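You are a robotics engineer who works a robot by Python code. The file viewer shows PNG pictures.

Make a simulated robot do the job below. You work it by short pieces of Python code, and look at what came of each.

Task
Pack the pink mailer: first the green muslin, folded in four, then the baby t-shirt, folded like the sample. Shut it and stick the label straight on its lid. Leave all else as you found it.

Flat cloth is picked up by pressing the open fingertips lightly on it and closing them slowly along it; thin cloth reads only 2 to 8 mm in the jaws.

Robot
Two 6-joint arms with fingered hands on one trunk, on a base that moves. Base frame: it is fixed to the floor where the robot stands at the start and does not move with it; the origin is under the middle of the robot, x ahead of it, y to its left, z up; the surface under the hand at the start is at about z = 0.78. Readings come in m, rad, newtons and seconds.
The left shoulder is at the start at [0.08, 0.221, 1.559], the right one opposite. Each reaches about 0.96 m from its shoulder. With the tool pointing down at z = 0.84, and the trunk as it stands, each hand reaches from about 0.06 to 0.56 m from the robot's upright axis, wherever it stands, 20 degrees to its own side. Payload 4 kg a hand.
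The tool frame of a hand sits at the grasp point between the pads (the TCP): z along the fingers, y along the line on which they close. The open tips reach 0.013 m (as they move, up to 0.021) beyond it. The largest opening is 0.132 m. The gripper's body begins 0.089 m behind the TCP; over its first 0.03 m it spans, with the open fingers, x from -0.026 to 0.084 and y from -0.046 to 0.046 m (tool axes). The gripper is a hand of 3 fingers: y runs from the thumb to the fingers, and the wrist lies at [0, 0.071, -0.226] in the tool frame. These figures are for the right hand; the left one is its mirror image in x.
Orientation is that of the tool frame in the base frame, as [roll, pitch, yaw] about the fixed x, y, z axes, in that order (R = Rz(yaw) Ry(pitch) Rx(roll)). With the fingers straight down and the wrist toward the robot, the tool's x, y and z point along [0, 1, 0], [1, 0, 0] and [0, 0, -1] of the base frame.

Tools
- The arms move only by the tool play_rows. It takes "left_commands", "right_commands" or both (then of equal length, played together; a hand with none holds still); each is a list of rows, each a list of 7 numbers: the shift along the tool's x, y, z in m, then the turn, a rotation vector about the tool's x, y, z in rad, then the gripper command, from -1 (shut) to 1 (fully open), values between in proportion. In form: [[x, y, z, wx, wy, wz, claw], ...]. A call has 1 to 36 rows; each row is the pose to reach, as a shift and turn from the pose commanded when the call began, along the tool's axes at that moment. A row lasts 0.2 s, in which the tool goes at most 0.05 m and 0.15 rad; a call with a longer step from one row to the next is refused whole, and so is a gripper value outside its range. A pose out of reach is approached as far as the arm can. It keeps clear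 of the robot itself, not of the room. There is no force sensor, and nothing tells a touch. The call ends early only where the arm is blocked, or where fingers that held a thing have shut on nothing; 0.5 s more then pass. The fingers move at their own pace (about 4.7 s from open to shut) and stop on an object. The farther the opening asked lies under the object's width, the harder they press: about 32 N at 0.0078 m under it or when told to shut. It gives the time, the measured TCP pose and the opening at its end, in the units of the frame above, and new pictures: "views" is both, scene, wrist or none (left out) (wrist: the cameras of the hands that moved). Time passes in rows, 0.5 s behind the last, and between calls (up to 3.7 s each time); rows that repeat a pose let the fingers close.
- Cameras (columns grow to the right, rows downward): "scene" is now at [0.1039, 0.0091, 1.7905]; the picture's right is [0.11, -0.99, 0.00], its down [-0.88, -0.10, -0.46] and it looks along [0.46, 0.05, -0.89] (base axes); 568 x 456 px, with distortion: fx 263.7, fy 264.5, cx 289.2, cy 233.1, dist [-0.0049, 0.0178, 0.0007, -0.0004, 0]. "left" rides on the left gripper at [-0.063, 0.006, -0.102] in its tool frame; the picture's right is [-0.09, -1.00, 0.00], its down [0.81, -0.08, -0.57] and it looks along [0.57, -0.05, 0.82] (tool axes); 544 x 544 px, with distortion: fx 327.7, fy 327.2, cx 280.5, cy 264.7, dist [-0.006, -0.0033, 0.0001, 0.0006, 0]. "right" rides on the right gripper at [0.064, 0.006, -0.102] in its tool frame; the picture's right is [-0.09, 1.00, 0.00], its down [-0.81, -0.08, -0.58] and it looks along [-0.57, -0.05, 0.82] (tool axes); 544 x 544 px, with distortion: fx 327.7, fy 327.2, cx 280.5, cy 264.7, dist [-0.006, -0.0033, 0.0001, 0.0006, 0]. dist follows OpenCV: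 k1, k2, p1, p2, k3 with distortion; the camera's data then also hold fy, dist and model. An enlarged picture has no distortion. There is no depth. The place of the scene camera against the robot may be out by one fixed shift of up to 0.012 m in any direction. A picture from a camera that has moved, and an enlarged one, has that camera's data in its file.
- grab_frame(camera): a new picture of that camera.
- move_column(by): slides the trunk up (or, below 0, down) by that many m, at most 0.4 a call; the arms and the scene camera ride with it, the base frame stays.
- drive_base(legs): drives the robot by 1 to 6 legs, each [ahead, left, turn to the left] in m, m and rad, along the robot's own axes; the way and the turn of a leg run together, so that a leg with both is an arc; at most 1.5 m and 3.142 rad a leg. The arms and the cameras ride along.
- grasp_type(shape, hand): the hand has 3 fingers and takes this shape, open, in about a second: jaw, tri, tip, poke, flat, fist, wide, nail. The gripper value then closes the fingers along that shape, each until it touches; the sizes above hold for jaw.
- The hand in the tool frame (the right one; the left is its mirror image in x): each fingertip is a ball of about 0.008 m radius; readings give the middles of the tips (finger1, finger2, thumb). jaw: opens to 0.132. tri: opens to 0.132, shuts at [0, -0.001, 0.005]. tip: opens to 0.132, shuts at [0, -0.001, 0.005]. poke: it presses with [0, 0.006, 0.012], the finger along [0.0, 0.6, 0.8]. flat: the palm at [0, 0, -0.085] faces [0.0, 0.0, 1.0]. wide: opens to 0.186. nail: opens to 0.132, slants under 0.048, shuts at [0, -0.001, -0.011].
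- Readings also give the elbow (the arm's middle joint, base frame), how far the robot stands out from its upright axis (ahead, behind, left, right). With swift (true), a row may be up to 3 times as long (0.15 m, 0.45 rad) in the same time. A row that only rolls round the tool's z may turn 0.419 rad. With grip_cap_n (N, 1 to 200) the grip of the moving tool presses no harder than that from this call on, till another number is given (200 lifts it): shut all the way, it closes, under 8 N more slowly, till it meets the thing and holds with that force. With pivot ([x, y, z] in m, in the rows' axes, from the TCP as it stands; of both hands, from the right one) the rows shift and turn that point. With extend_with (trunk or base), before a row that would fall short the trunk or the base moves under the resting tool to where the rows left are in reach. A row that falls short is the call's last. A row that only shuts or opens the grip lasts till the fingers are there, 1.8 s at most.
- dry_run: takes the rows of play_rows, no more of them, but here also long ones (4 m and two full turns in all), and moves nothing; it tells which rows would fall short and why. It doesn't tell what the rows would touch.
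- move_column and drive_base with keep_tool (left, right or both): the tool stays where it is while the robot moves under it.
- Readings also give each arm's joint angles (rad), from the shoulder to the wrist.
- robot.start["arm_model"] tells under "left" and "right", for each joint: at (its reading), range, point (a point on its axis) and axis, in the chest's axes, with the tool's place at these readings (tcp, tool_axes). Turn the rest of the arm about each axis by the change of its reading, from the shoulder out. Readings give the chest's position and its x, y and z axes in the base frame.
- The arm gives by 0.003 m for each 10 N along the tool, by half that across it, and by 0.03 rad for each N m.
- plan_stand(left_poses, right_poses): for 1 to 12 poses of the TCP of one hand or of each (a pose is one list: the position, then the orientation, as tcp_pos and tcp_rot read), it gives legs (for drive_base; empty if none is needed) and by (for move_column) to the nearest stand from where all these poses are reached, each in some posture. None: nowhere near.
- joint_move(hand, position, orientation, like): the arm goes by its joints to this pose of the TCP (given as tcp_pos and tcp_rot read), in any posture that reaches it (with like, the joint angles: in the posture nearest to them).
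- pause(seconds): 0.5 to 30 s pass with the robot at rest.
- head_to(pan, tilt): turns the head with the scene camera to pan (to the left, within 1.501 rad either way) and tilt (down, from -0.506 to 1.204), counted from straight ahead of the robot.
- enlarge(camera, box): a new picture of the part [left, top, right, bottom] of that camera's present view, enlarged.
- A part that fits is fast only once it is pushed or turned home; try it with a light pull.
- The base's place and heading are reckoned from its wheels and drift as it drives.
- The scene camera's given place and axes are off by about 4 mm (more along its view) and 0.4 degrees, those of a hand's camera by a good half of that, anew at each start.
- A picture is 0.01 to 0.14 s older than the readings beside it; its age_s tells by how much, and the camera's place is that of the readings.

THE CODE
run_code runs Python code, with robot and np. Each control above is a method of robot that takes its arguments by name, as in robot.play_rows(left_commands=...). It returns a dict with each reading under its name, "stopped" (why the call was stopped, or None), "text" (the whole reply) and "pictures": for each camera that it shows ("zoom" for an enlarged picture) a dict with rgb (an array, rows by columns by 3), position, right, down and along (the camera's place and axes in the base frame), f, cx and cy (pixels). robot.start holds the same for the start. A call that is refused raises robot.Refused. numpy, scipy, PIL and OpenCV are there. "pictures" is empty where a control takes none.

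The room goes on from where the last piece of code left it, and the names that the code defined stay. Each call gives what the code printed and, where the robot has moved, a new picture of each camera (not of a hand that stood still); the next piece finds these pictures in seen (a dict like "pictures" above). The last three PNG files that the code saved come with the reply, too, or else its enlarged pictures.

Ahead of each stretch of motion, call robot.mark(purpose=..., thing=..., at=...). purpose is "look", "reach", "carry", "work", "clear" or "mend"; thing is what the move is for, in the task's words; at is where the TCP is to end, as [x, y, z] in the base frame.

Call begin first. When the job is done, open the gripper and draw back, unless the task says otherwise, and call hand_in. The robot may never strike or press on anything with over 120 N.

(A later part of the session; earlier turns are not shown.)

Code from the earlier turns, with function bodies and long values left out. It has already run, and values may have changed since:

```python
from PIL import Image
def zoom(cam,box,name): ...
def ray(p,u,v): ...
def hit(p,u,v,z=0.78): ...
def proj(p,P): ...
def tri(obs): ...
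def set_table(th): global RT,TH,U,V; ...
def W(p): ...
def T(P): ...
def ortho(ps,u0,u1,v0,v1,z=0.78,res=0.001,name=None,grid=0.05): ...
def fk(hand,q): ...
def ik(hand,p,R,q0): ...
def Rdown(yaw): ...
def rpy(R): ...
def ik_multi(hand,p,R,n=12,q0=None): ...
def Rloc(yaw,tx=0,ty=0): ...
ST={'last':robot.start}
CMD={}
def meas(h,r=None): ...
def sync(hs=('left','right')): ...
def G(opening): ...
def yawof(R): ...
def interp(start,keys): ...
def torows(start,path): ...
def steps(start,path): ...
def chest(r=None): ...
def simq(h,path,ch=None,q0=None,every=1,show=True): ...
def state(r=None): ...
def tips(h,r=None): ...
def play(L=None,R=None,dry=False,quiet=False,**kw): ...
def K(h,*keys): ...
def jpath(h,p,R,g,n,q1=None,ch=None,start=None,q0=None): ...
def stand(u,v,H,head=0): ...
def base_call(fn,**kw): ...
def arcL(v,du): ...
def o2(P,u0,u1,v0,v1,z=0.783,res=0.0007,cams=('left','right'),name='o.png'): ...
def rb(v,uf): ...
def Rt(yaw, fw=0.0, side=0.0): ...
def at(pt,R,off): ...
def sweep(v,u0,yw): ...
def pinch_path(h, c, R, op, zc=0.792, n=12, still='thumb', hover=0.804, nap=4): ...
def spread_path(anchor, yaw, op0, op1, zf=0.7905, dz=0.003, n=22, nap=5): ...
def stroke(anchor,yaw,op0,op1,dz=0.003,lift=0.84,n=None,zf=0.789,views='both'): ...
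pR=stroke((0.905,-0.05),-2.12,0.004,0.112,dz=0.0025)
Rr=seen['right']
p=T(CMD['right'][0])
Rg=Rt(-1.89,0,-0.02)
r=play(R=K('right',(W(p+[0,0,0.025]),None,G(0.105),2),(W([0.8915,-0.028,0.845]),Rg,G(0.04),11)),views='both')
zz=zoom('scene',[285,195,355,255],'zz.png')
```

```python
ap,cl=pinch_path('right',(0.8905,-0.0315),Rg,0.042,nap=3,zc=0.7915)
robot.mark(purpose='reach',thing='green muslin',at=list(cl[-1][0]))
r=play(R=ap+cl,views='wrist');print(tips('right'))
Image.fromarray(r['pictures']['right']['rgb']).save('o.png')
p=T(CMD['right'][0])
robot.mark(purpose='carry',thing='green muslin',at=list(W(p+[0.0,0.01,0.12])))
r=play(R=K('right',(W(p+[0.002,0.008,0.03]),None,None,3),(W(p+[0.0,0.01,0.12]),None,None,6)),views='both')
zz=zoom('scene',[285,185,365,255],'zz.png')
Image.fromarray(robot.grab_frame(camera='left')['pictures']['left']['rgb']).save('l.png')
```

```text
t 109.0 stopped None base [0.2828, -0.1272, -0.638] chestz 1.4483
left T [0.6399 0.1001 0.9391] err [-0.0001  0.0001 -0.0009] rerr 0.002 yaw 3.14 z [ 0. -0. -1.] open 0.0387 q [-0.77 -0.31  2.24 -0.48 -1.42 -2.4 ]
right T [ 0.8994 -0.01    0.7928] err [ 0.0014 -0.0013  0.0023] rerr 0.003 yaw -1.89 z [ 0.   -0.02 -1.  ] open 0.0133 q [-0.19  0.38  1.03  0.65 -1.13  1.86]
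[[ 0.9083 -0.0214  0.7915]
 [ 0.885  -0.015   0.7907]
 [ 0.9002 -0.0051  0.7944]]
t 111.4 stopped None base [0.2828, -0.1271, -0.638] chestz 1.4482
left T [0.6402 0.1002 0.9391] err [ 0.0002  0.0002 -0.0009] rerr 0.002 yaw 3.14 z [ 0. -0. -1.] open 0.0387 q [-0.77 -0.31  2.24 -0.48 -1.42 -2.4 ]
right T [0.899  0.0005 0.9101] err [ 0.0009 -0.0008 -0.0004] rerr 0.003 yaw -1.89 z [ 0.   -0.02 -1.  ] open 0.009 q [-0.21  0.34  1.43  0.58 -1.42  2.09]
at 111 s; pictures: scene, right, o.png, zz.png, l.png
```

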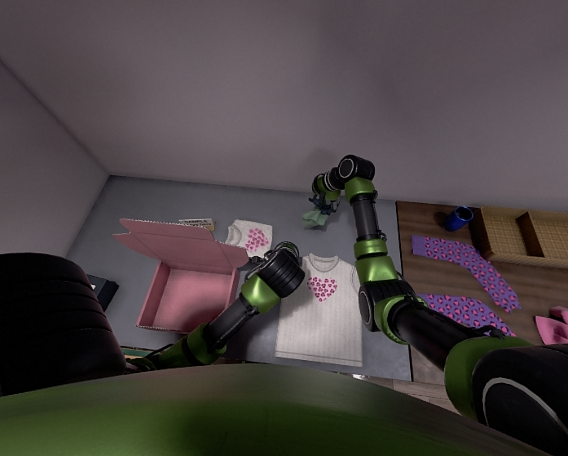

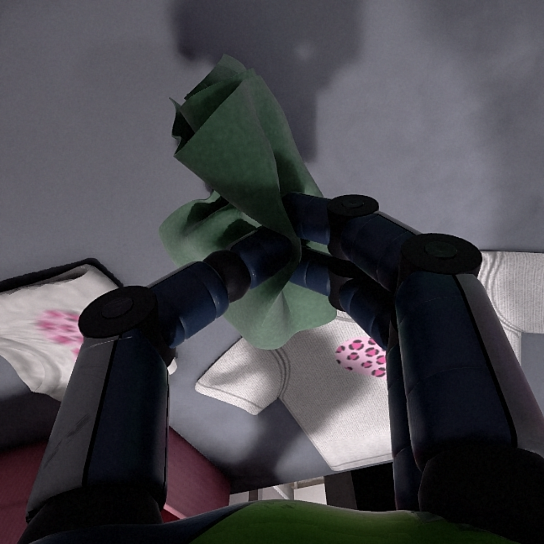

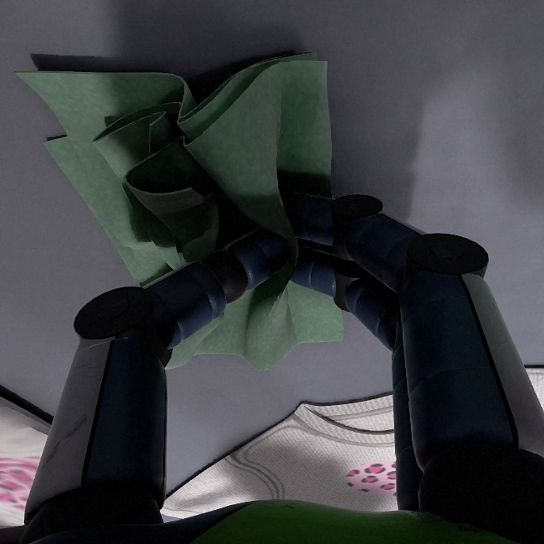

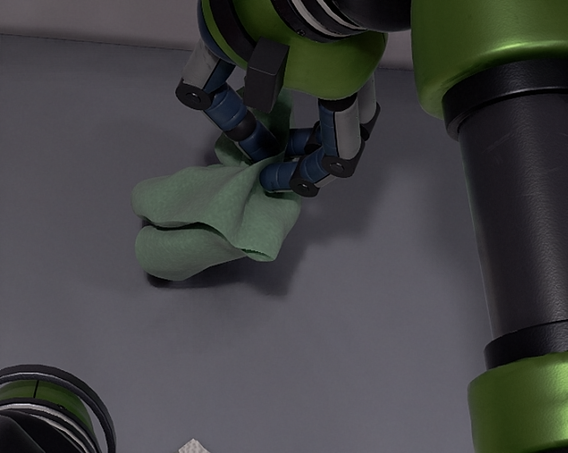

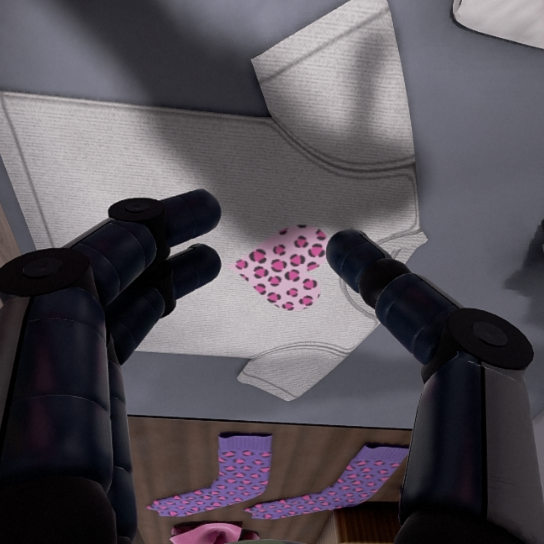

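```python
robot.mark(purpose='carry',thing='green muslin',at=list(W([0.56,0.40,0.97])))
r=play(R=K('right',(W([0.72,-0.09,0.965]),Rt(-1.75,0,-0.02),None,8)))
r=base_call(robot.drive_base,legs=[[-0.15,0.09,0]])
Rr=robot.grab_frame(camera='right')['pictures']['right']
S=r['pictures']['scene']
zz=zoom('scene',[150,170,330,330],'zz.png')
```

```text
t 113.7 stopped None base [0.2828, -0.1271, -0.638] chestz 1.4482
left T [0.6404 0.1    0.9389] err [ 0.0004  0.     -0.0011] rerr 0.002 yaw 3.14 z [ 0. -0. -1.] open 0.0387 q [-0.77 -0.3   2.24 -0.48 -1.42 -2.4 ]
right T [ 0.7207 -0.0911  0.9646] err [ 0.0007 -0.0011 -0.0004] rerr 0.004 yaw -1.75 z [ 0.   -0.02 -1.  ] open 0.009 q [-0.03 -0.09  2.13  0.68 -1.82  2.01]
t 115.4 stopped None base [0.2204, 0.0363, -0.636] chestz 1.4482
left T [0.4974 0.1901 0.9381] err [0. 0. 0.] rerr 0.000 yaw 3.14 z [-0.  0. -1.] open 0.0387 q [-0.77 -0.3   2.24 -0.48 -1.42 -2.4 ]
right T [ 0.5772 -0.0014  0.9631] err [0. 0. 0.] rerr 0.000 yaw -1.76 z [-0.   -0.02 -1.  ] open 0.009 q [-0.03 -0.09  2.13  0.68 -1.82  2.01]
at 116 s; pictures: scene, right, left, zz.png
```

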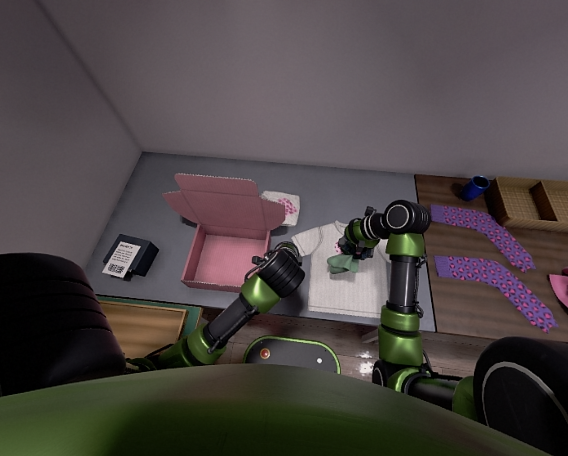

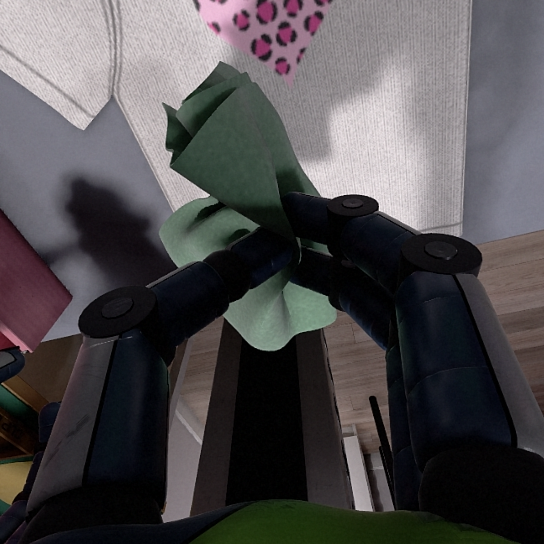

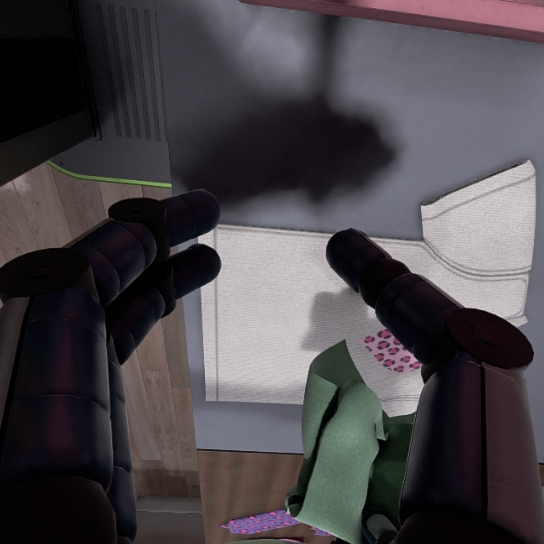

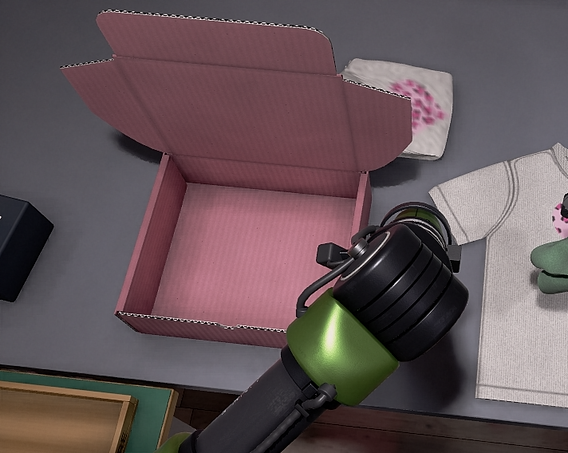

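```python
pL=K('left',(W([0.46,0.40,0.98]),Rt(-2.6),None,6),(W([0.40,0.60,0.98]),Rt(-2.0),None,6))
pR=K('right',(None,None,None,3),(W([0.555,0.21,0.965]),Rt(-1.65,0,-0.02),None,9))
simq('left',pL,every=3);simq('right',pR,every=3)
r=play(pL,pR,dry=True)
if 'fall short' not in r['text']:
    r=play(pL,pR,views='both')
    S,Lc=r['pictures']['scene'],r['pictures']['left']
    zz=zoom('scene',[150,170,330,330],'zz.png')
```

```text
l 2 [-0.5  -0.48  2.42 -0.48 -1.42 -2.4 ] err 0.0000 elb [0.12 0.44 1.1 ] wr [0.41 0.28 1.18]
l 5 [-0.04 -0.59  2.53 -0.38 -1.36 -2.57] err 0.0000 elb [0.07 0.38 1.12] wr [0.4  0.36 1.21]
l 8 [ 0.52 -0.58  2.53 -0.23 -1.29 -2.8 ] err 0.0000 elb [0.09 0.29 1.11] wr [0.38 0.45 1.21]
l 11 [ 0.93 -0.42  2.44 -0.15 -1.34 -2.93] err 0.0000 elb [0.17 0.28 1.09] wr [0.37 0.54 1.21]
r 2 [-0.03 -0.08  2.11  0.68 -1.82  2.01] err 0.0000 elb [ 0.24 -0.07  1.07] wr [ 0.57 -0.07  1.19]
r 5 [-0.24 -0.07  2.11  0.63 -1.72  2.14] err 0.0000 elb [ 0.25 -0.07  1.07] wr [0.56 0.   1.19]
r 8 [-0.44 -0.03  2.06  0.57 -1.64  2.26] err 0.0000 elb [ 0.26 -0.06  1.07] wr [0.55 0.07 1.19]
r 11 [-0.62  0.05  1.98  0.51 -1.56  2.36] err 0.0000 elb [ 0.28 -0.04  1.08] wr [0.55 0.14 1.19]
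left 12 steps [0.036 0.1  ]
right 12 steps [0.024 0.012]
left hand would fall short: row 8, 9, 10, 11, 12 (row 8: the arm would meet the robot's body; short by 0.026 m and 0.07 rad; the last pose is in reach with the trunk moved by -0.05 m; with extend_with the robot looks for a place from which the rows are in reach)
left fingertips at the last pose, as now bent (base frame): [[0.642, 0.258, 0.975], [0.654, 0.237, 0.974], [0.697, 0.276, 0.976]]
right fingertips at the last pose, as now bent (base frame): [[0.578, -0.159, 0.963], [0.559, -0.144, 0.963], [0.576, -0.143, 0.967]]
at 116 s; pictures: scene
```

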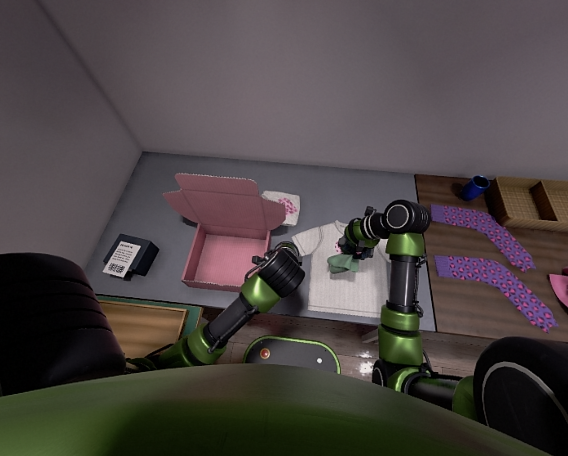

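```python
pL=K('left',(W([0.54,0.40,0.945]),Rt(-2.5),None,6),(W([0.49,0.66,0.95]),Rt(-1.9),None,7))
pR=K('right',(None,None,None,4),(W([0.555,0.21,0.965]),Rt(-1.65,0,-0.02),None,9))
simq('left',pL,every=3)
r=play(pL,pR,dry=True)
if 'fall short' not in r['text']:
    r=play(pL,pR,views='both')
    S,Lc=r['pictures']['scene'],r['pictures']['left']
    zz=zoom('scene',[150,170,330,330],'zz.png')
```

```text
l 2 [-0.43 -0.38  2.3  -0.47 -1.4  -2.42] err 0.0000 elb [0.15 0.42 1.09] wr [0.45 0.27 1.17]
l 5 [-0.04 -0.35  2.29 -0.44 -1.39 -2.48] err 0.0000 elb [0.15 0.38 1.08] wr [0.48 0.36 1.17]
l 8 [ 0.37 -0.33  2.28 -0.35 -1.34 -2.62] err 0.0000 elb [0.16 0.34 1.08] wr [0.47 0.46 1.17]
l 11 [ 0.71 -0.2   2.18 -0.3  -1.35 -2.7 ] err 0.0000 elb [0.21 0.35 1.07] wr [0.47 0.56 1.17]
l 12 [ 0.8  -0.14  2.13 -0.3  -1.35 -2.71] err 0.0000 elb [0.23 0.36 1.07] wr [0.47 0.59 1.18]
left 13 steps [0.038 0.108]
right 13 steps [0.024 0.012]
every row is in reach
left fingertips at the last pose, as now bent (base frame): [[0.75, 0.252, 0.945], [0.764, 0.233, 0.944], [0.803, 0.276, 0.946]]
right fingertips at the last pose, as now bent (base frame): [[0.578, -0.159, 0.963], [0.559, -0.144, 0.963], [0.576, -0.143, 0.967]]
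t 119.9 stopped None base [0.2188, 0.0365, -0.633] chestz 1.4482
left T [0.4877 0.6622 0.9494] err [-0.0023  0.0022 -0.0006] rerr 0.005 yaw -1.90 z [ 0. -0. -1.] open 0.0387 q [ 0.81 -0.15  2.14 -0.29 -1.35 -2.71]
right T [0.5525 0.2118 0.9655] err [-0.0025  0.0018  0.0005] rerr 0.004 yaw -1.65 z [-0.   -0.02 -1.  ] open 0.009 q [-0.61  0.04  1.99  0.51 -1.56  2.36]
at 120 s; pictures: scene, right, left, zz.png
```

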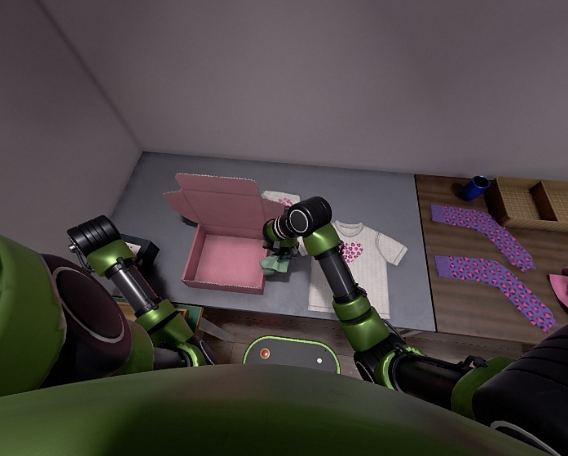

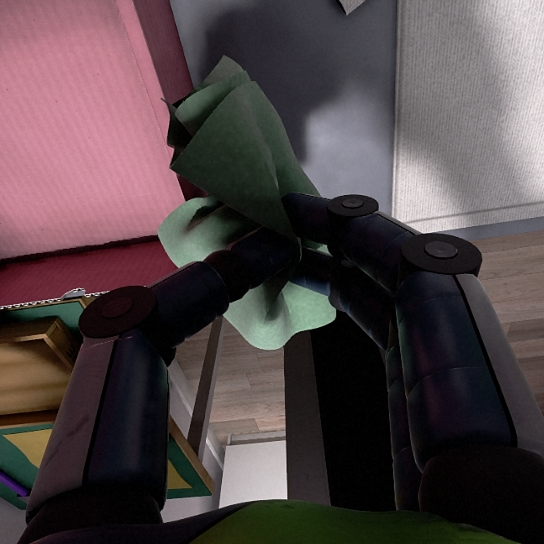

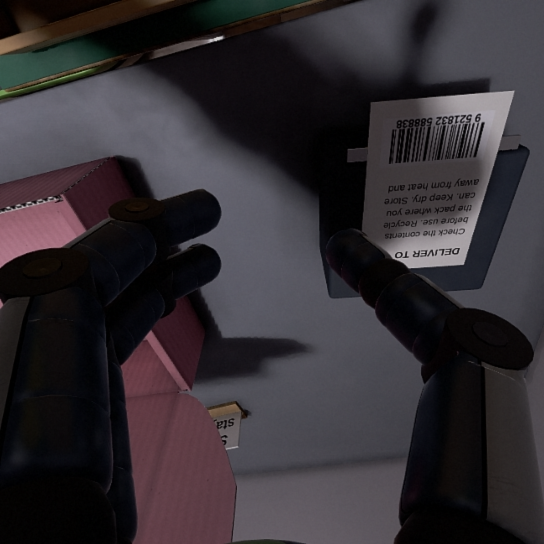

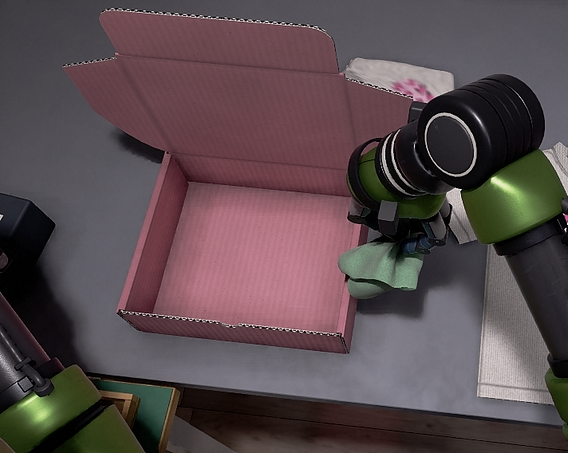

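```python
sync()
Rr=seen['right']
print('FL bottom',T(hit(Lc,112,157,0.781)),'BL bottom',T(hit(Lc,205,337,0.781)))
for z in (0.85,0.857):
    print(z,'L cam FLtop',T(hit(Lc,61,197,z)),'BLtop',T(hit(Lc,191,388,z)))
    print('  scene FLtop',T(hit(zz,117,313,z)),'FRtop',T(hit(zz,350,341,z)),'BLtop',T(hit(zz,165,153,z)))
print('scene FRbot',T(hit(zz,347,353,0.781)),'inner BL',T(hit(zz,188,181,0.784)),'shirt hemL',T(hit(zz,478,397,0.783)),'right cam shirt hemL',T(hit(Rr,393,235,0.783)))
print('right cam inner front',T(hit(Rr,0,261,0.784)),T(hit(Rr,155,237,0.784)),'inner right',T(hit(Rr,115,0,0.784)))
Lc0=Lc
lab0=zoom('left',[330,70,544,300],'zl.png')
```

```text
FL bottom [0.4724 0.5233 0.781 ] BL bottom [0.6932 0.5189 0.781 ]
0.85 L cam FLtop [0.4756 0.5162 0.85  ] BLtop [0.6931 0.5173 0.85  ]
  scene FLtop [0.4854 0.5361 0.85  ] FRtop [0.4777 0.2663 0.85  ] BLtop [0.6966 0.5341 0.85  ]
0.857 L cam FLtop [0.4738 0.5218 0.857 ] BLtop [0.6838 0.5228 0.857 ]
  scene FLtop [0.4835 0.533  0.857 ] FRtop [0.4759 0.2654 0.857 ] BLtop [0.6929 0.531  0.857 ]
scene FRbot [0.481  0.2764 0.781 ] inner BL [0.6917 0.5218 0.784 ] shirt hemL [0.4431 0.1159 0.783 ] right cam shirt hemL [0.4342 0.1156 0.783 ]
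right cam inner front [0.4785 0.5176 0.784 ] [0.476 0.349 0.784] inner right [0.6552 0.3046 0.784 ]
at 120 s; pictures: zl.png
```

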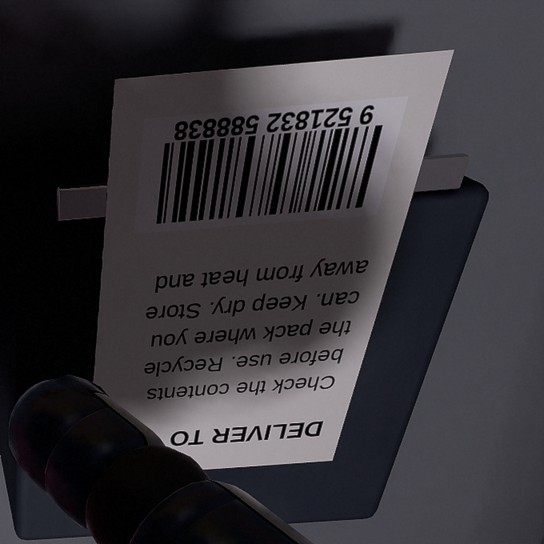

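```python
Rg2=Rt(-1.62,0,-0.02)
pR=K('right',(W([0.558,0.36,0.965]),Rg2,None,5),(W([0.558,0.435,0.92]),Rg2,None,3),(W([0.558,0.44,0.85]),Rg2,None,3),(W([0.558,0.42,0.815]),Rg2,None,3),(W([0.558,0.388,0.797]),Rg2,None,4))
simq('right',pR,every=3)
r=play(R=pR,dry=True)
if 'fall short' not in r['text']:
    robot.mark(purpose='carry',thing='green muslin',at=list(pR[-1][0]))
    r=play(R=pR,views='both');print(tips('right'))
    zz=zoom('scene',[175,210,285,305],'zz.png')
```

```text
r 2 [-0.77  0.2   1.79  0.45 -1.47  2.46] err 0.0000 elb [0.31 0.01 1.09] wr [0.55 0.23 1.19]
r 5 [-0.89  0.35  1.52  0.4  -1.33  2.5 ] err 0.0000 elb [0.34 0.06 1.11] wr [0.55 0.32 1.18]
r 8 [-0.95  0.46  1.21  0.4  -1.11  2.48] err 0.0000 elb [0.35 0.09 1.13] wr [0.55 0.37 1.12]
r 11 [-0.95  0.47  1.02  0.45 -0.95  2.39] err 0.0000 elb [0.35 0.1  1.13] wr [0.55 0.37 1.07]
r 14 [-0.93  0.43  1.    0.48 -0.91  2.33] err 0.0000 elb [0.35 0.08 1.12] wr [0.55 0.35 1.04]
r 17 [-0.9   0.38  1.04  0.5  -0.91  2.29] err 0.0000 elb [0.34 0.07 1.11] wr [0.55 0.32 1.02]
right 18 steps [0.03  0.007]
every row is in reach
right fingertips at the last pose, as now bent (base frame): [[0.685, -0.019, 0.794], [0.666, -0.004, 0.794], [0.682, -0.003, 0.798]]
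t 124.1 stopped None base [0.2188, 0.0365, -0.633] chestz 1.4483
left T [0.4874 0.6623 0.9493] err [-0.0003  0.0002 -0.0001] rerr 0.002 yaw -1.90 z [ 0.01 -0.   -1.  ] open 0.0387 q [ 0.81 -0.15  2.14 -0.29 -1.35 -2.71]
right T [0.5583 0.3884 0.7987] err [0.0003 0.0004 0.0017] rerr 0.003 yaw -1.62 z [ 0.   -0.02 -1.  ] open 0.0087 q [-0.9   0.36  1.07  0.49 -0.92  2.3 ]
[[0.5707 0.3806 0.7955]
 [0.5455 0.3821 0.7961]
 [0.5588 0.3934 0.799 ]]
at 124 s; pictures: scene, right, zz.png
```

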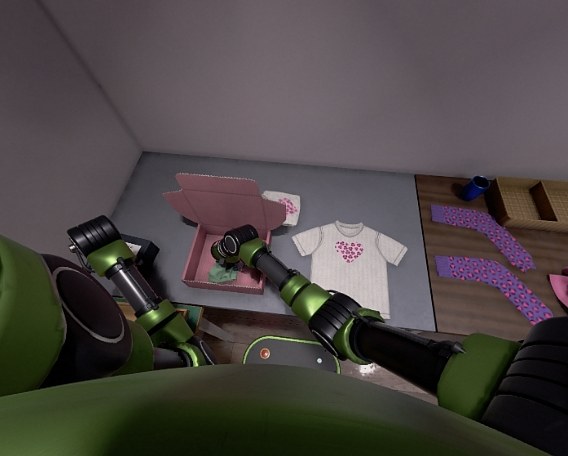

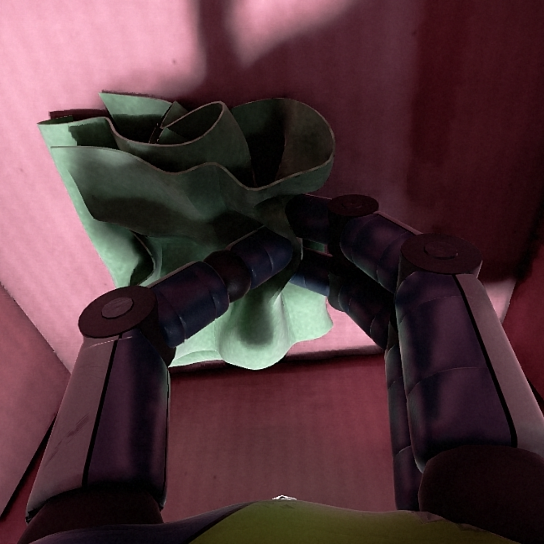

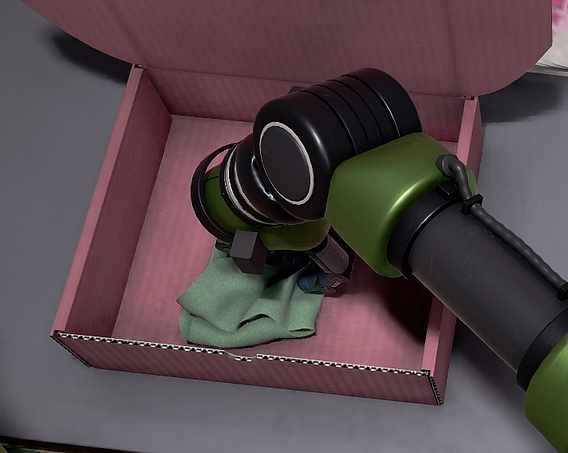

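```python
ydir=T(Rg2[:,1]);ydir[2]=0
p=np.array([0.558,0.388,0.797])
pR=K('right',(W(p+[0,0,-0.0005]),None,G(0.008),2),(W(p+ydir*0.024+[0,0,0.0005]),None,G(0.046),10),(None,None,None,1))
robot.mark(purpose='work',thing='green muslin',at=list(pR[-1][0]))
r=play(R=pR,views='both');print(tips('right'))
zz=zoom('scene',[175,210,285,305],'zz.png')
o2(dict(right=r['pictures']['right'],zoom=zz),0.46,0.68,0.28,0.50,cams=('right','zoom'),res=0.0004,z=0.79)
```

```text
t 127.3 stopped None base [0.2188, 0.0365, -0.633] chestz 1.4482
left T [0.4873 0.6623 0.9494] err [-0.0003  0.0001  0.    ] rerr 0.002 yaw -1.90 z [ 0.01 -0.   -1.  ] open 0.0387 q [ 0.81 -0.15  2.14 -0.29 -1.35 -2.71]
right T [0.5583 0.365  0.7995] err [0.0015 0.001  0.002 ] rerr 0.006 yaw -1.62 z [ 0.   -0.02 -1.  ] open 0.048 q [-0.87  0.3   1.16  0.5  -0.96  2.28]
[[0.5689 0.3329 0.7943]
 [0.5445 0.3342 0.7947]
 [0.5602 0.3999 0.7957]]
at 127 s; pictures: scene, right, zz.png, o.png
```

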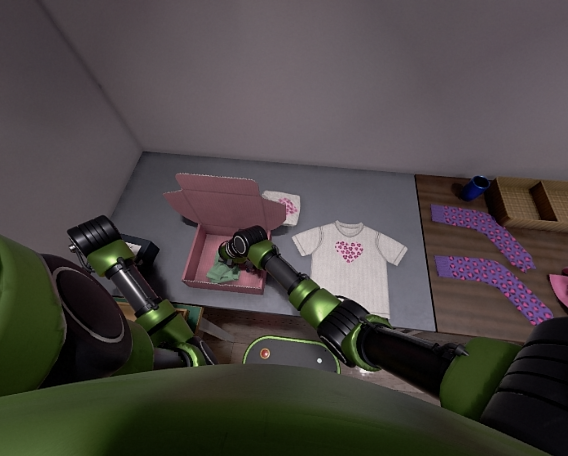

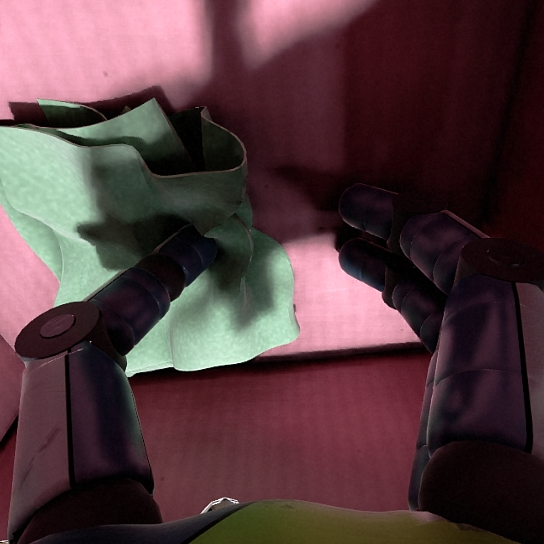

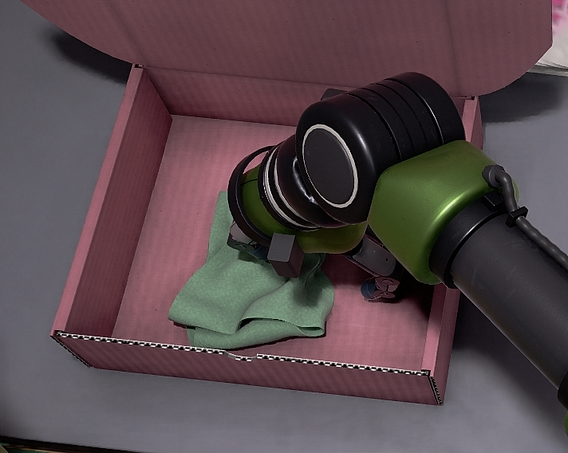

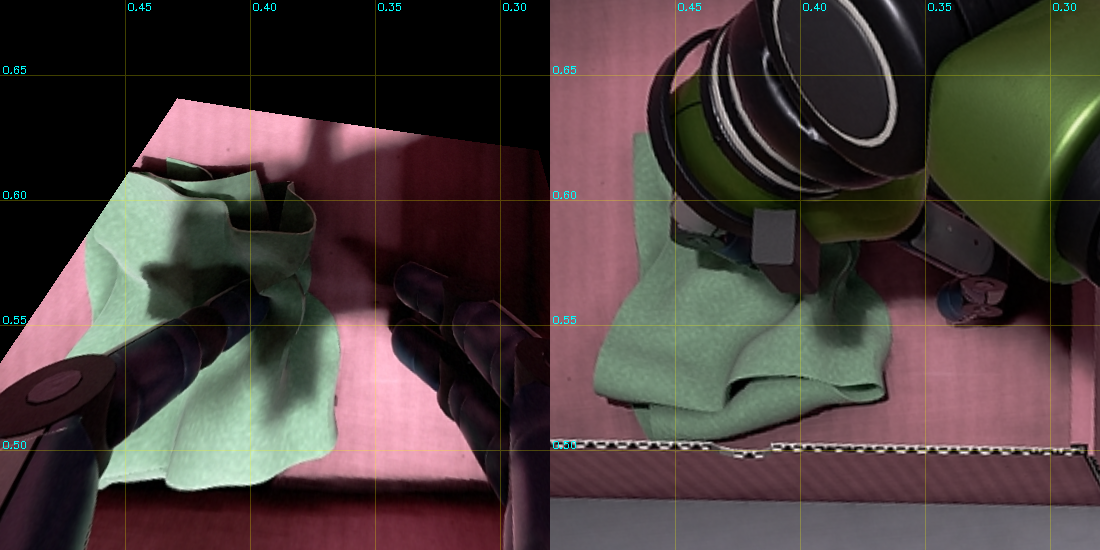

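```python
p=T(CMD['right'][0])
robot.mark(purpose='clear',thing='green muslin',at=list(W([0.565,0.39,0.87])))
r=play(R=K('right',(W(p+[0,0,0.03]),None,None,3),(W([0.565,0.385,0.87]),None,None,3)),views='both')
zz=zoom('scene',[195,235,265,295],'zz.png')
za=zoom('right',[110,50,370,310],'za.png')
o2(dict(right=r['pictures']['right'],zoom=zz),0.46,0.68,0.30,0.52,cams=('right','zoom'),res=0.0004,z=0.792)
```

```text
t 129.2 stopped None base [0.2188, 0.0364, -0.633] chestz 1.4482
left T [0.4875 0.6623 0.9494] err [-0.0002  0.0001  0.    ] rerr 0.002 yaw -1.90 z [ 0.01 -0.   -1.  ] open 0.0387 q [ 0.81 -0.15  2.14 -0.29 -1.35 -2.71]
right T [0.565  0.3851 0.8696] err [ 0.      0.0001 -0.0004] rerr 0.008 yaw -1.62 z [ 0.   -0.03 -1.  ] open 0.0453 q [-0.89  0.34  1.31  0.43 -1.13  2.4 ]
at 129 s; pictures: scene, right, zz.png, za.png, o.png
```

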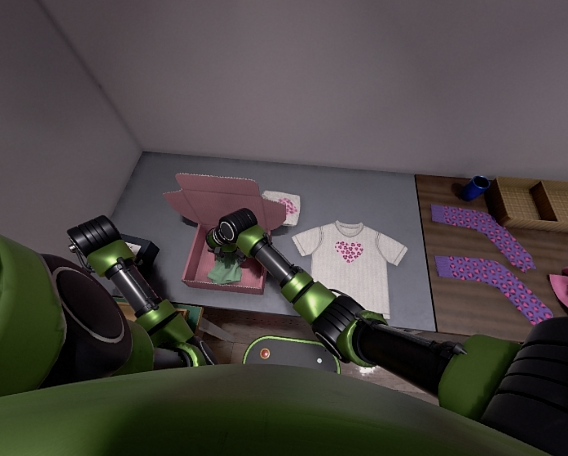

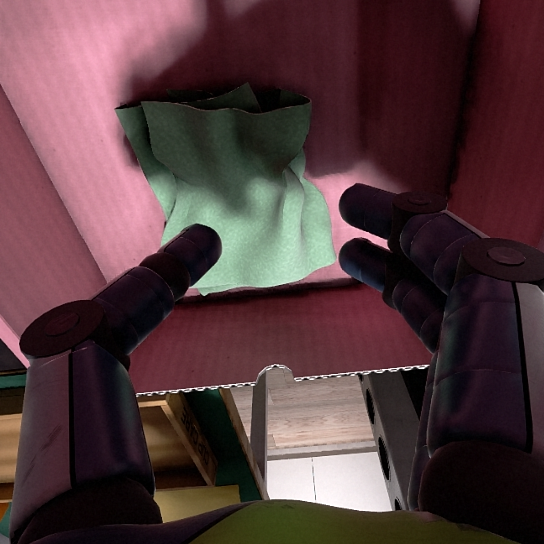

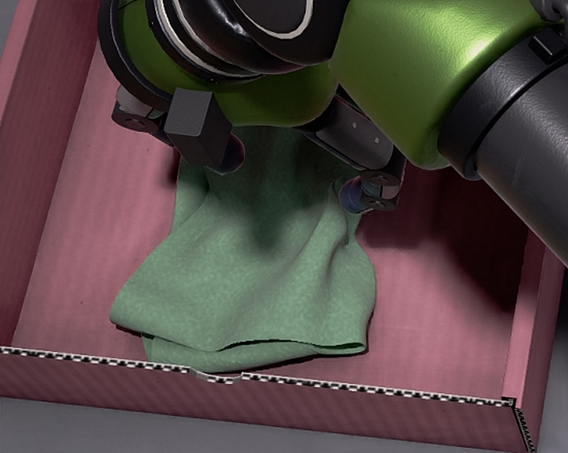

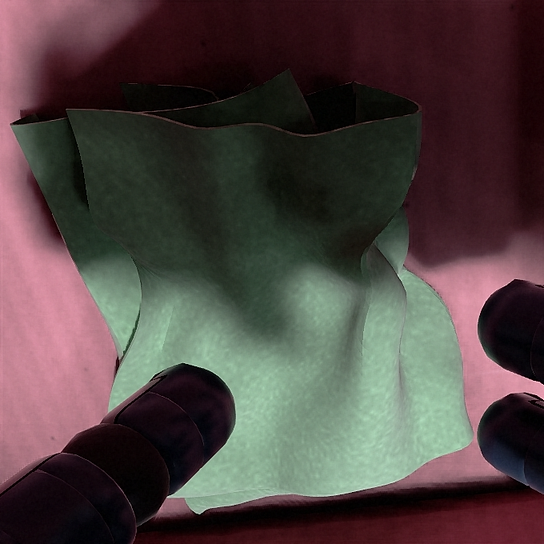

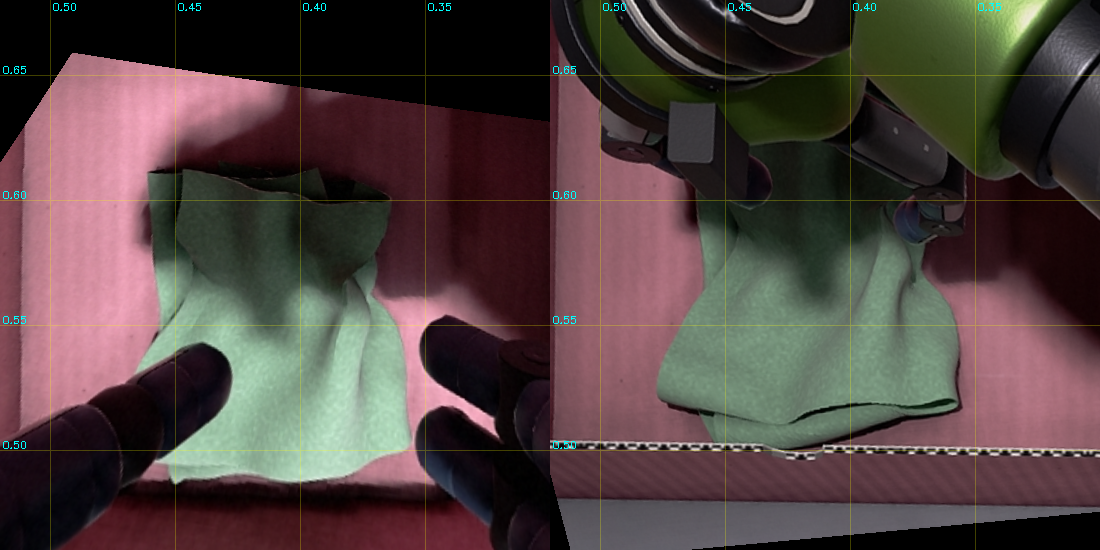

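```python
def bright(p,name,g=0.5):
    Image.fromarray((255*(p['rgb']/255.)**g).astype(np.uint8)).save(name)
zb=zoom('right',[105,60,325,280],'zb.png');bright(zb,'zb.png',0.45)
zc=zoom('right',[210,65,320,175],'zc.png');bright(zc,'zc.png',0.4)
```

```text
at 129 s; pictures: zb.png, zc.png
```

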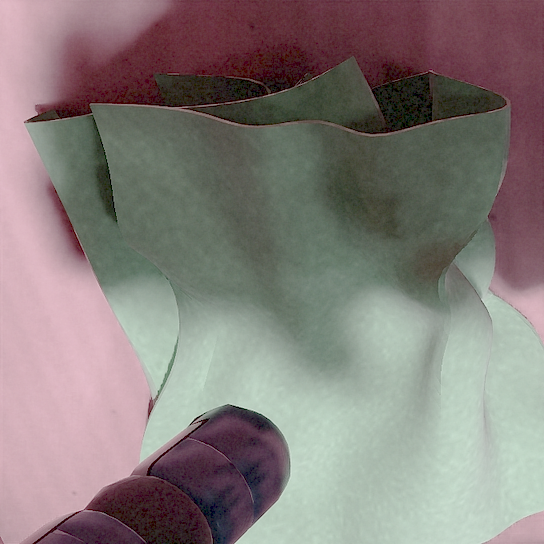

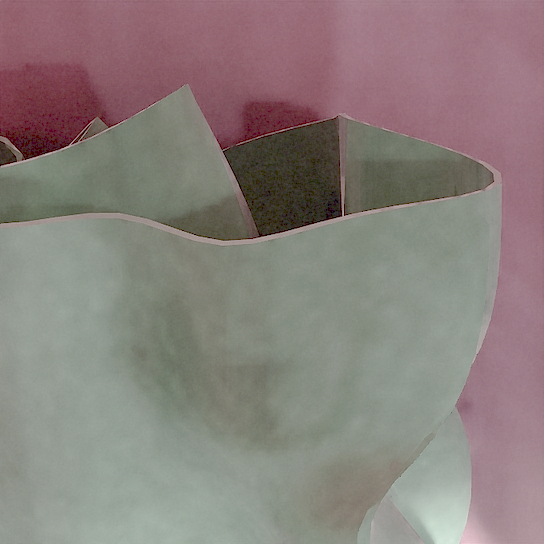

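```python
Rs=Rt(-1.60,0,-0.012)
c=np.array([0.574,0.410,0.7975])
pR=K('right',(W(c+[0,0,0.035]),Rs,G(0.044),3),(W(c),None,None,4),(None,None,None,1))
robot.mark(purpose='work',thing='green muslin',at=list(W(c)))
r=play(R=pR,views='wrist');print(tips('right'));bright(r['pictures']['right'],'o.png',0.6)
r=play(R=K('right',(W(c+[0,-0.008,0]),None,G(0.08),9),(None,None,None,1)),views='both');print(tips('right'))
bright(r['pictures']['right'],'o2.png',0.6)
zz=zoom('scene',[195,235,265,295],'zz.png')
```

```text
t 131.0 stopped None base [0.2188, 0.0364, -0.633] chestz 1.4484
left T [0.487  0.6618 0.9495] err [-0.0006 -0.0003  0.0001] rerr 0.002 yaw -1.90 z [ 0.01 -0.   -1.  ] open 0.0387 q [ 0.81 -0.15  2.14 -0.29 -1.35 -2.71]
right T [0.5749 0.41   0.7994] err [0.0009 0.     0.0019] rerr 0.008 yaw -1.59 z [ 0.   -0.02 -1.  ] open 0.0437 q [-0.9   0.47  0.91  0.53 -0.88  2.23]
[[0.5864 0.3795 0.7945]
 [0.5621 0.3803 0.7949]
 [0.5759 0.4408 0.7953]]
t 133.8 stopped None base [0.2188, 0.0364, -0.633] chestz 1.4482
left T [0.4874 0.6618 0.9494] err [-0.0003 -0.0003  0.    ] rerr 0.002 yaw -1.90 z [ 0.01 -0.   -1.  ] open 0.0387 q [ 0.81 -0.15  2.14 -0.29 -1.35 -2.71]
right T [0.5743 0.4014 0.7977] err [ 0.0003 -0.0006  0.0002] rerr 0.009 yaw -1.60 z [ 0.   -0.02 -1.  ] open 0.048 q [-0.89  0.44  0.95  0.52 -0.89  2.23]
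[[0.5854 0.3663 0.7948]
 [0.5612 0.3698 0.7951]
 [0.5753 0.4261 0.7962]]
at 134 s; pictures: scene, right, o.png, o2.png, zz.png
```

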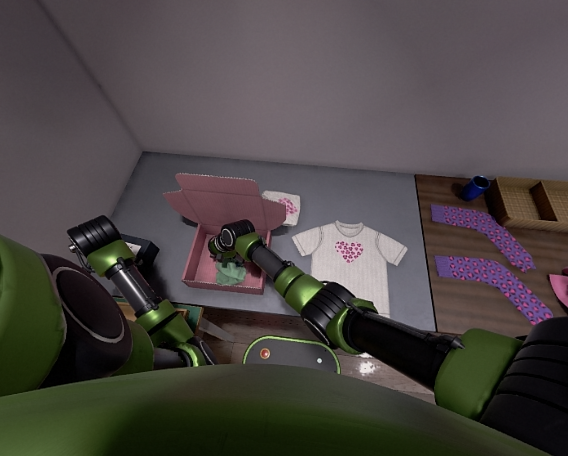

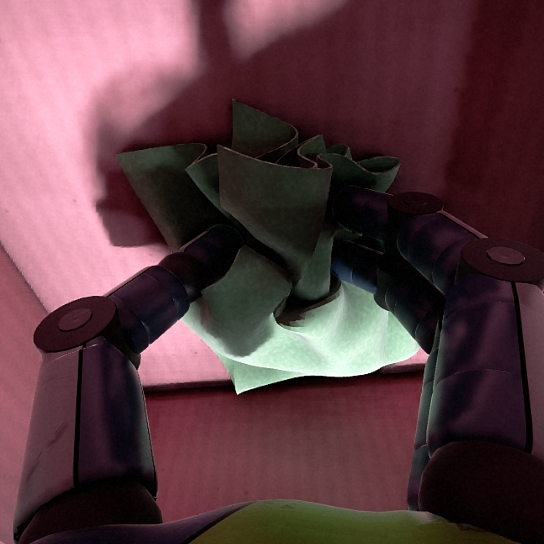

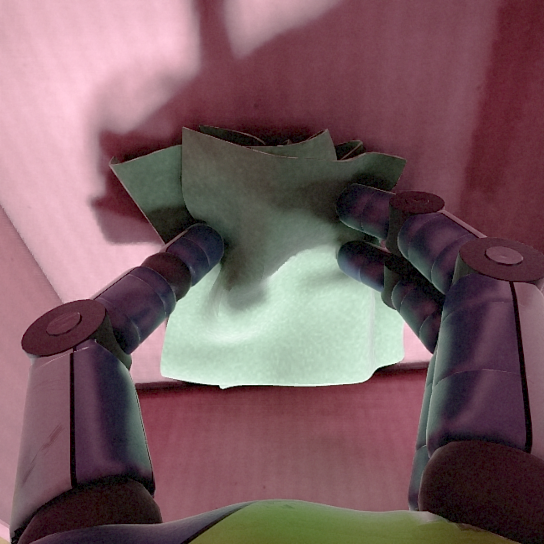

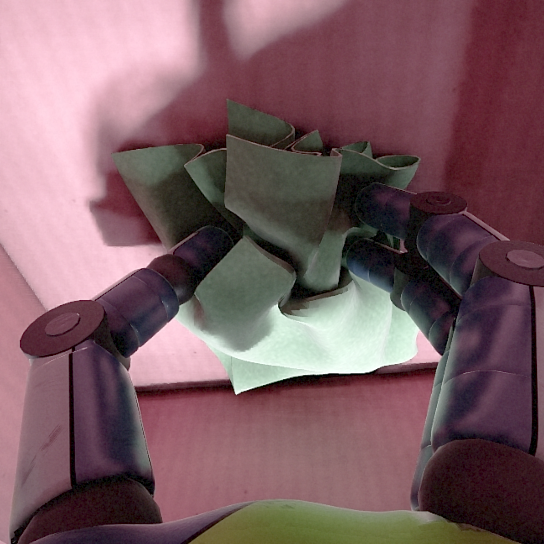

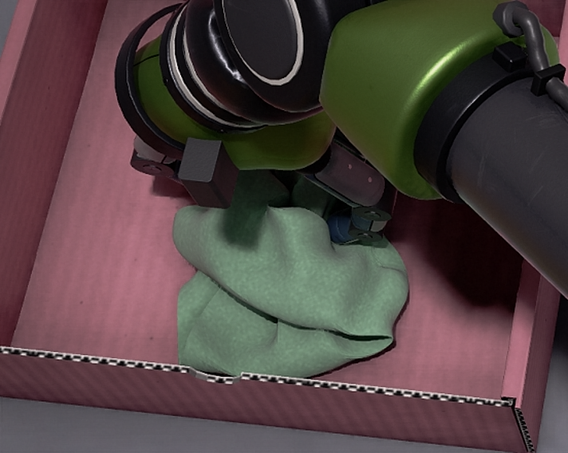

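```python
print(ST['last']['text'])
g=robot.grab_frame(camera='right');print(g['text'],g.keys())
bright(g['pictures']['right'],'o.png',0.6)
zb=zoom('right',[105,70,425,390],'zb.png');bright(zb,'zb.png',0.55)
```

```text
clock: 133.8
left_tcp_pos: [0.7802, 0.2586, 0.9494]
left_tcp_rot: [-3.142, -0.007, -0.946]
left_opening: 0.0387
left_shape: jaw
left_fingertips: [[-0.0113, 0.0283, 0.0047], [0.0125, 0.0279, 0.0055], [0.0002, -0.0288, 0.0042]]
left_joint angles: [0.806, -0.15, 0.0, 2.138, -0.291, -1.349, -2.71]
left_elbow: [0.397, 0.164, 1.072]
right_tcp_pos: [0.7007, -0.0042, 0.7977]
right_tcp_rot: [3.122, -0.005, -0.642]
right_opening: 0.048
right_shape: jaw
right_fingertips: [[0.012, 0.0348, 0.0036], [-0.0123, 0.0319, 0.0032], [0.0003, -0.0247, 0.001]]
right_joint angles: [-0.892, 0.44, 0.0, 0.946, 0.525, -0.894, 2.232]
right_elbow: [0.339, -0.139, 1.125]
right joints allow a turn about the tool's z of: [0.524, -0.873]
trunk travel left (down, up): [-0.701, 0.139]
robot x, y, heading: [0.2188, 0.0364, -0.633]
stands out: [0.5, 0.29, 0.58, 0.32]
chest position: [0.2214, 0.0375, 1.4482]
chest axes: [[0.8027, -0.5964, -0.0013], [0.5964, 0.8027, -0.0011], [0.0017, 0.0001, 1.0]]
head pan, tilt: [0.115, 1.089]
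taken dict_keys(['stopped', 'text', 'taken', 'pictures'])
at 134 s; pictures: o.png, zb.png
```

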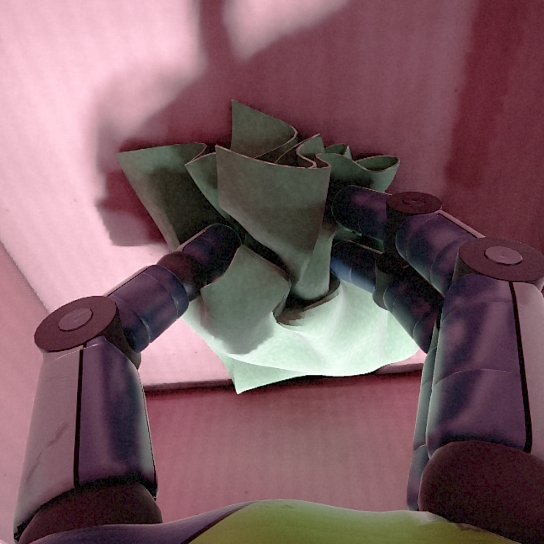

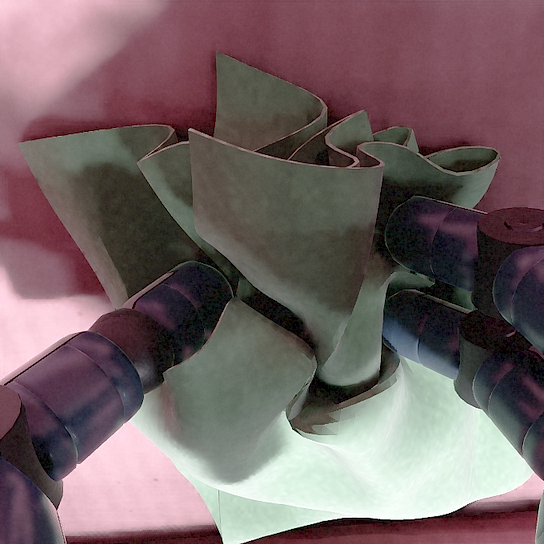

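```python
p=T(CMD['right'][0])
robot.mark(purpose='mend',thing='green muslin',at=list(W([0.574,0.406,0.800])))
r=play(R=K('right',(W([0.574,0.404,0.7995]),None,None,3),(W([0.574,0.406,0.8000]),None,G(0.085),5)),views='both');print(tips('right'),r['right_fingertips'])
bright(r['pictures']['right'],'o2.png',0.6)
zz=zoom('scene',[195,235,265,295],'zz.png')
```

```text
t 137.0 stopped None base [0.2188, 0.0364, -0.633] chestz 1.4482
left T [0.4875 0.6622 0.9494] err [-0.0001  0.      0.    ] rerr 0.002 yaw -1.90 z [ 0.01 -0.   -1.  ] open 0.0387 q [ 0.81 -0.15  2.14 -0.29 -1.35 -2.71]
right T [0.5746 0.4059 0.7989] err [ 0.0006 -0.0001 -0.0011] rerr 0.007 yaw -1.59 z [ 0.   -0.02 -1.  ] open 0.0834 q [-0.9   0.45  0.94  0.53 -0.89  2.23]
[[0.5859 0.3548 0.7952]
 [0.561  0.3552 0.7939]
 [0.5762 0.4568 0.794 ]] [[0.0125, 0.0507, 0.0045], [-0.0124, 0.0509, 0.0057], [0.0004, -0.051, 0.0041]]
at 137 s; pictures: scene, right, o2.png, zz.png
```

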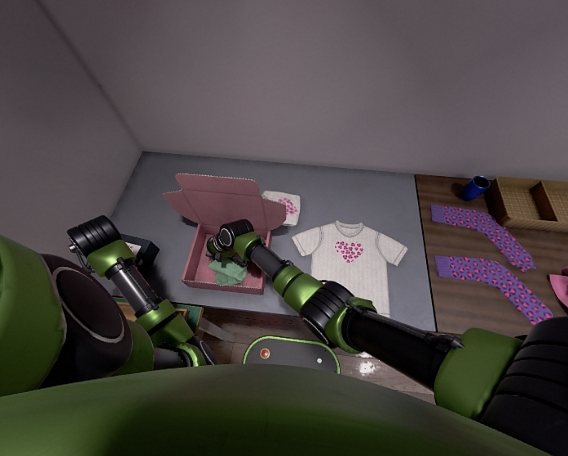

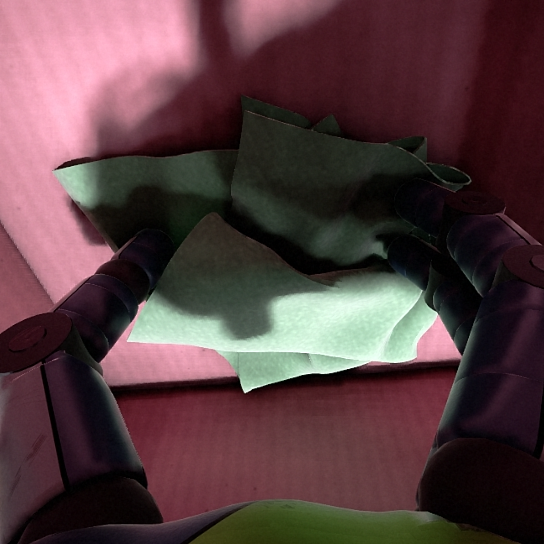

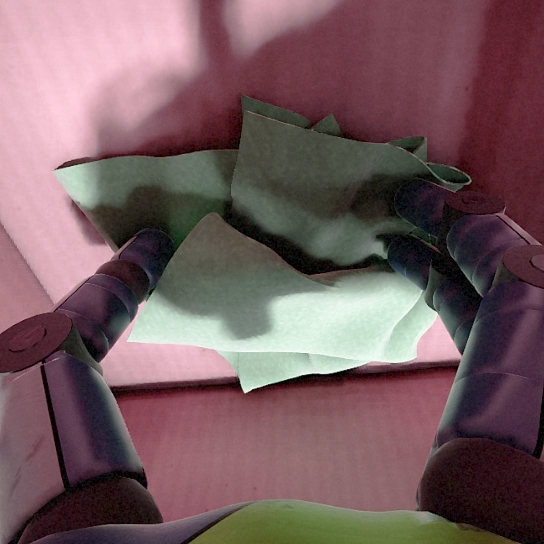

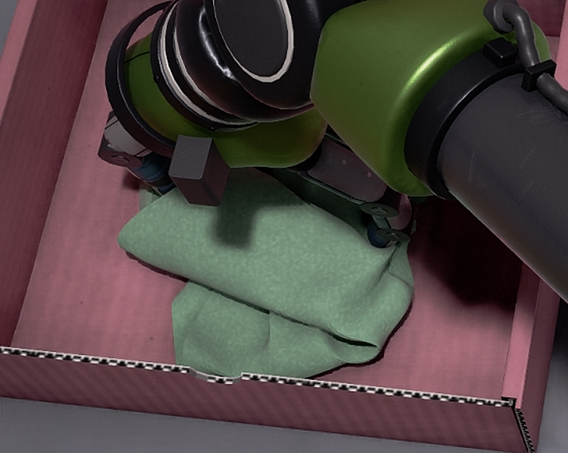

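```python
robot.mark(purpose='mend',thing='green muslin',at=list(W([0.575,0.40,0.87])))
r=play(R=K('right',(W([0.574,0.406,0.83]),None,None,3),(W([0.578,0.40,0.87]),None,None,3)),views='both')
zz=zoom('scene',[195,235,265,295],'zz.png')
za=zoom('right',[120,50,400,330],'za.png');bright(za,'za.png',0.55)
bright({'rgb':np.hstack([ortho([p_],0.46,0.68,0.29,0.52,z=0.792,res=0.0004) for p_ in (za,zz)])},'o.png',0.65)
```

```text
t 138.7 stopped None base [0.2188, 0.0364, -0.633] chestz 1.4482
left T [0.4874 0.6621 0.9494] err [-0.0002 -0.      0.    ] rerr 0.002 yaw -1.90 z [ 0.01 -0.   -1.  ] open 0.0387 q [ 0.81 -0.15  2.14 -0.29 -1.35 -2.71]
right T [0.578  0.3996 0.8687] err [ 0.     -0.0004 -0.0013] rerr 0.007 yaw -1.59 z [ 0.   -0.02 -1.  ] open 0.0834 q [-0.88  0.4   1.22  0.46 -1.1   2.35]
at 139 s; pictures: scene, right, zz.png, za.png, o.png
```

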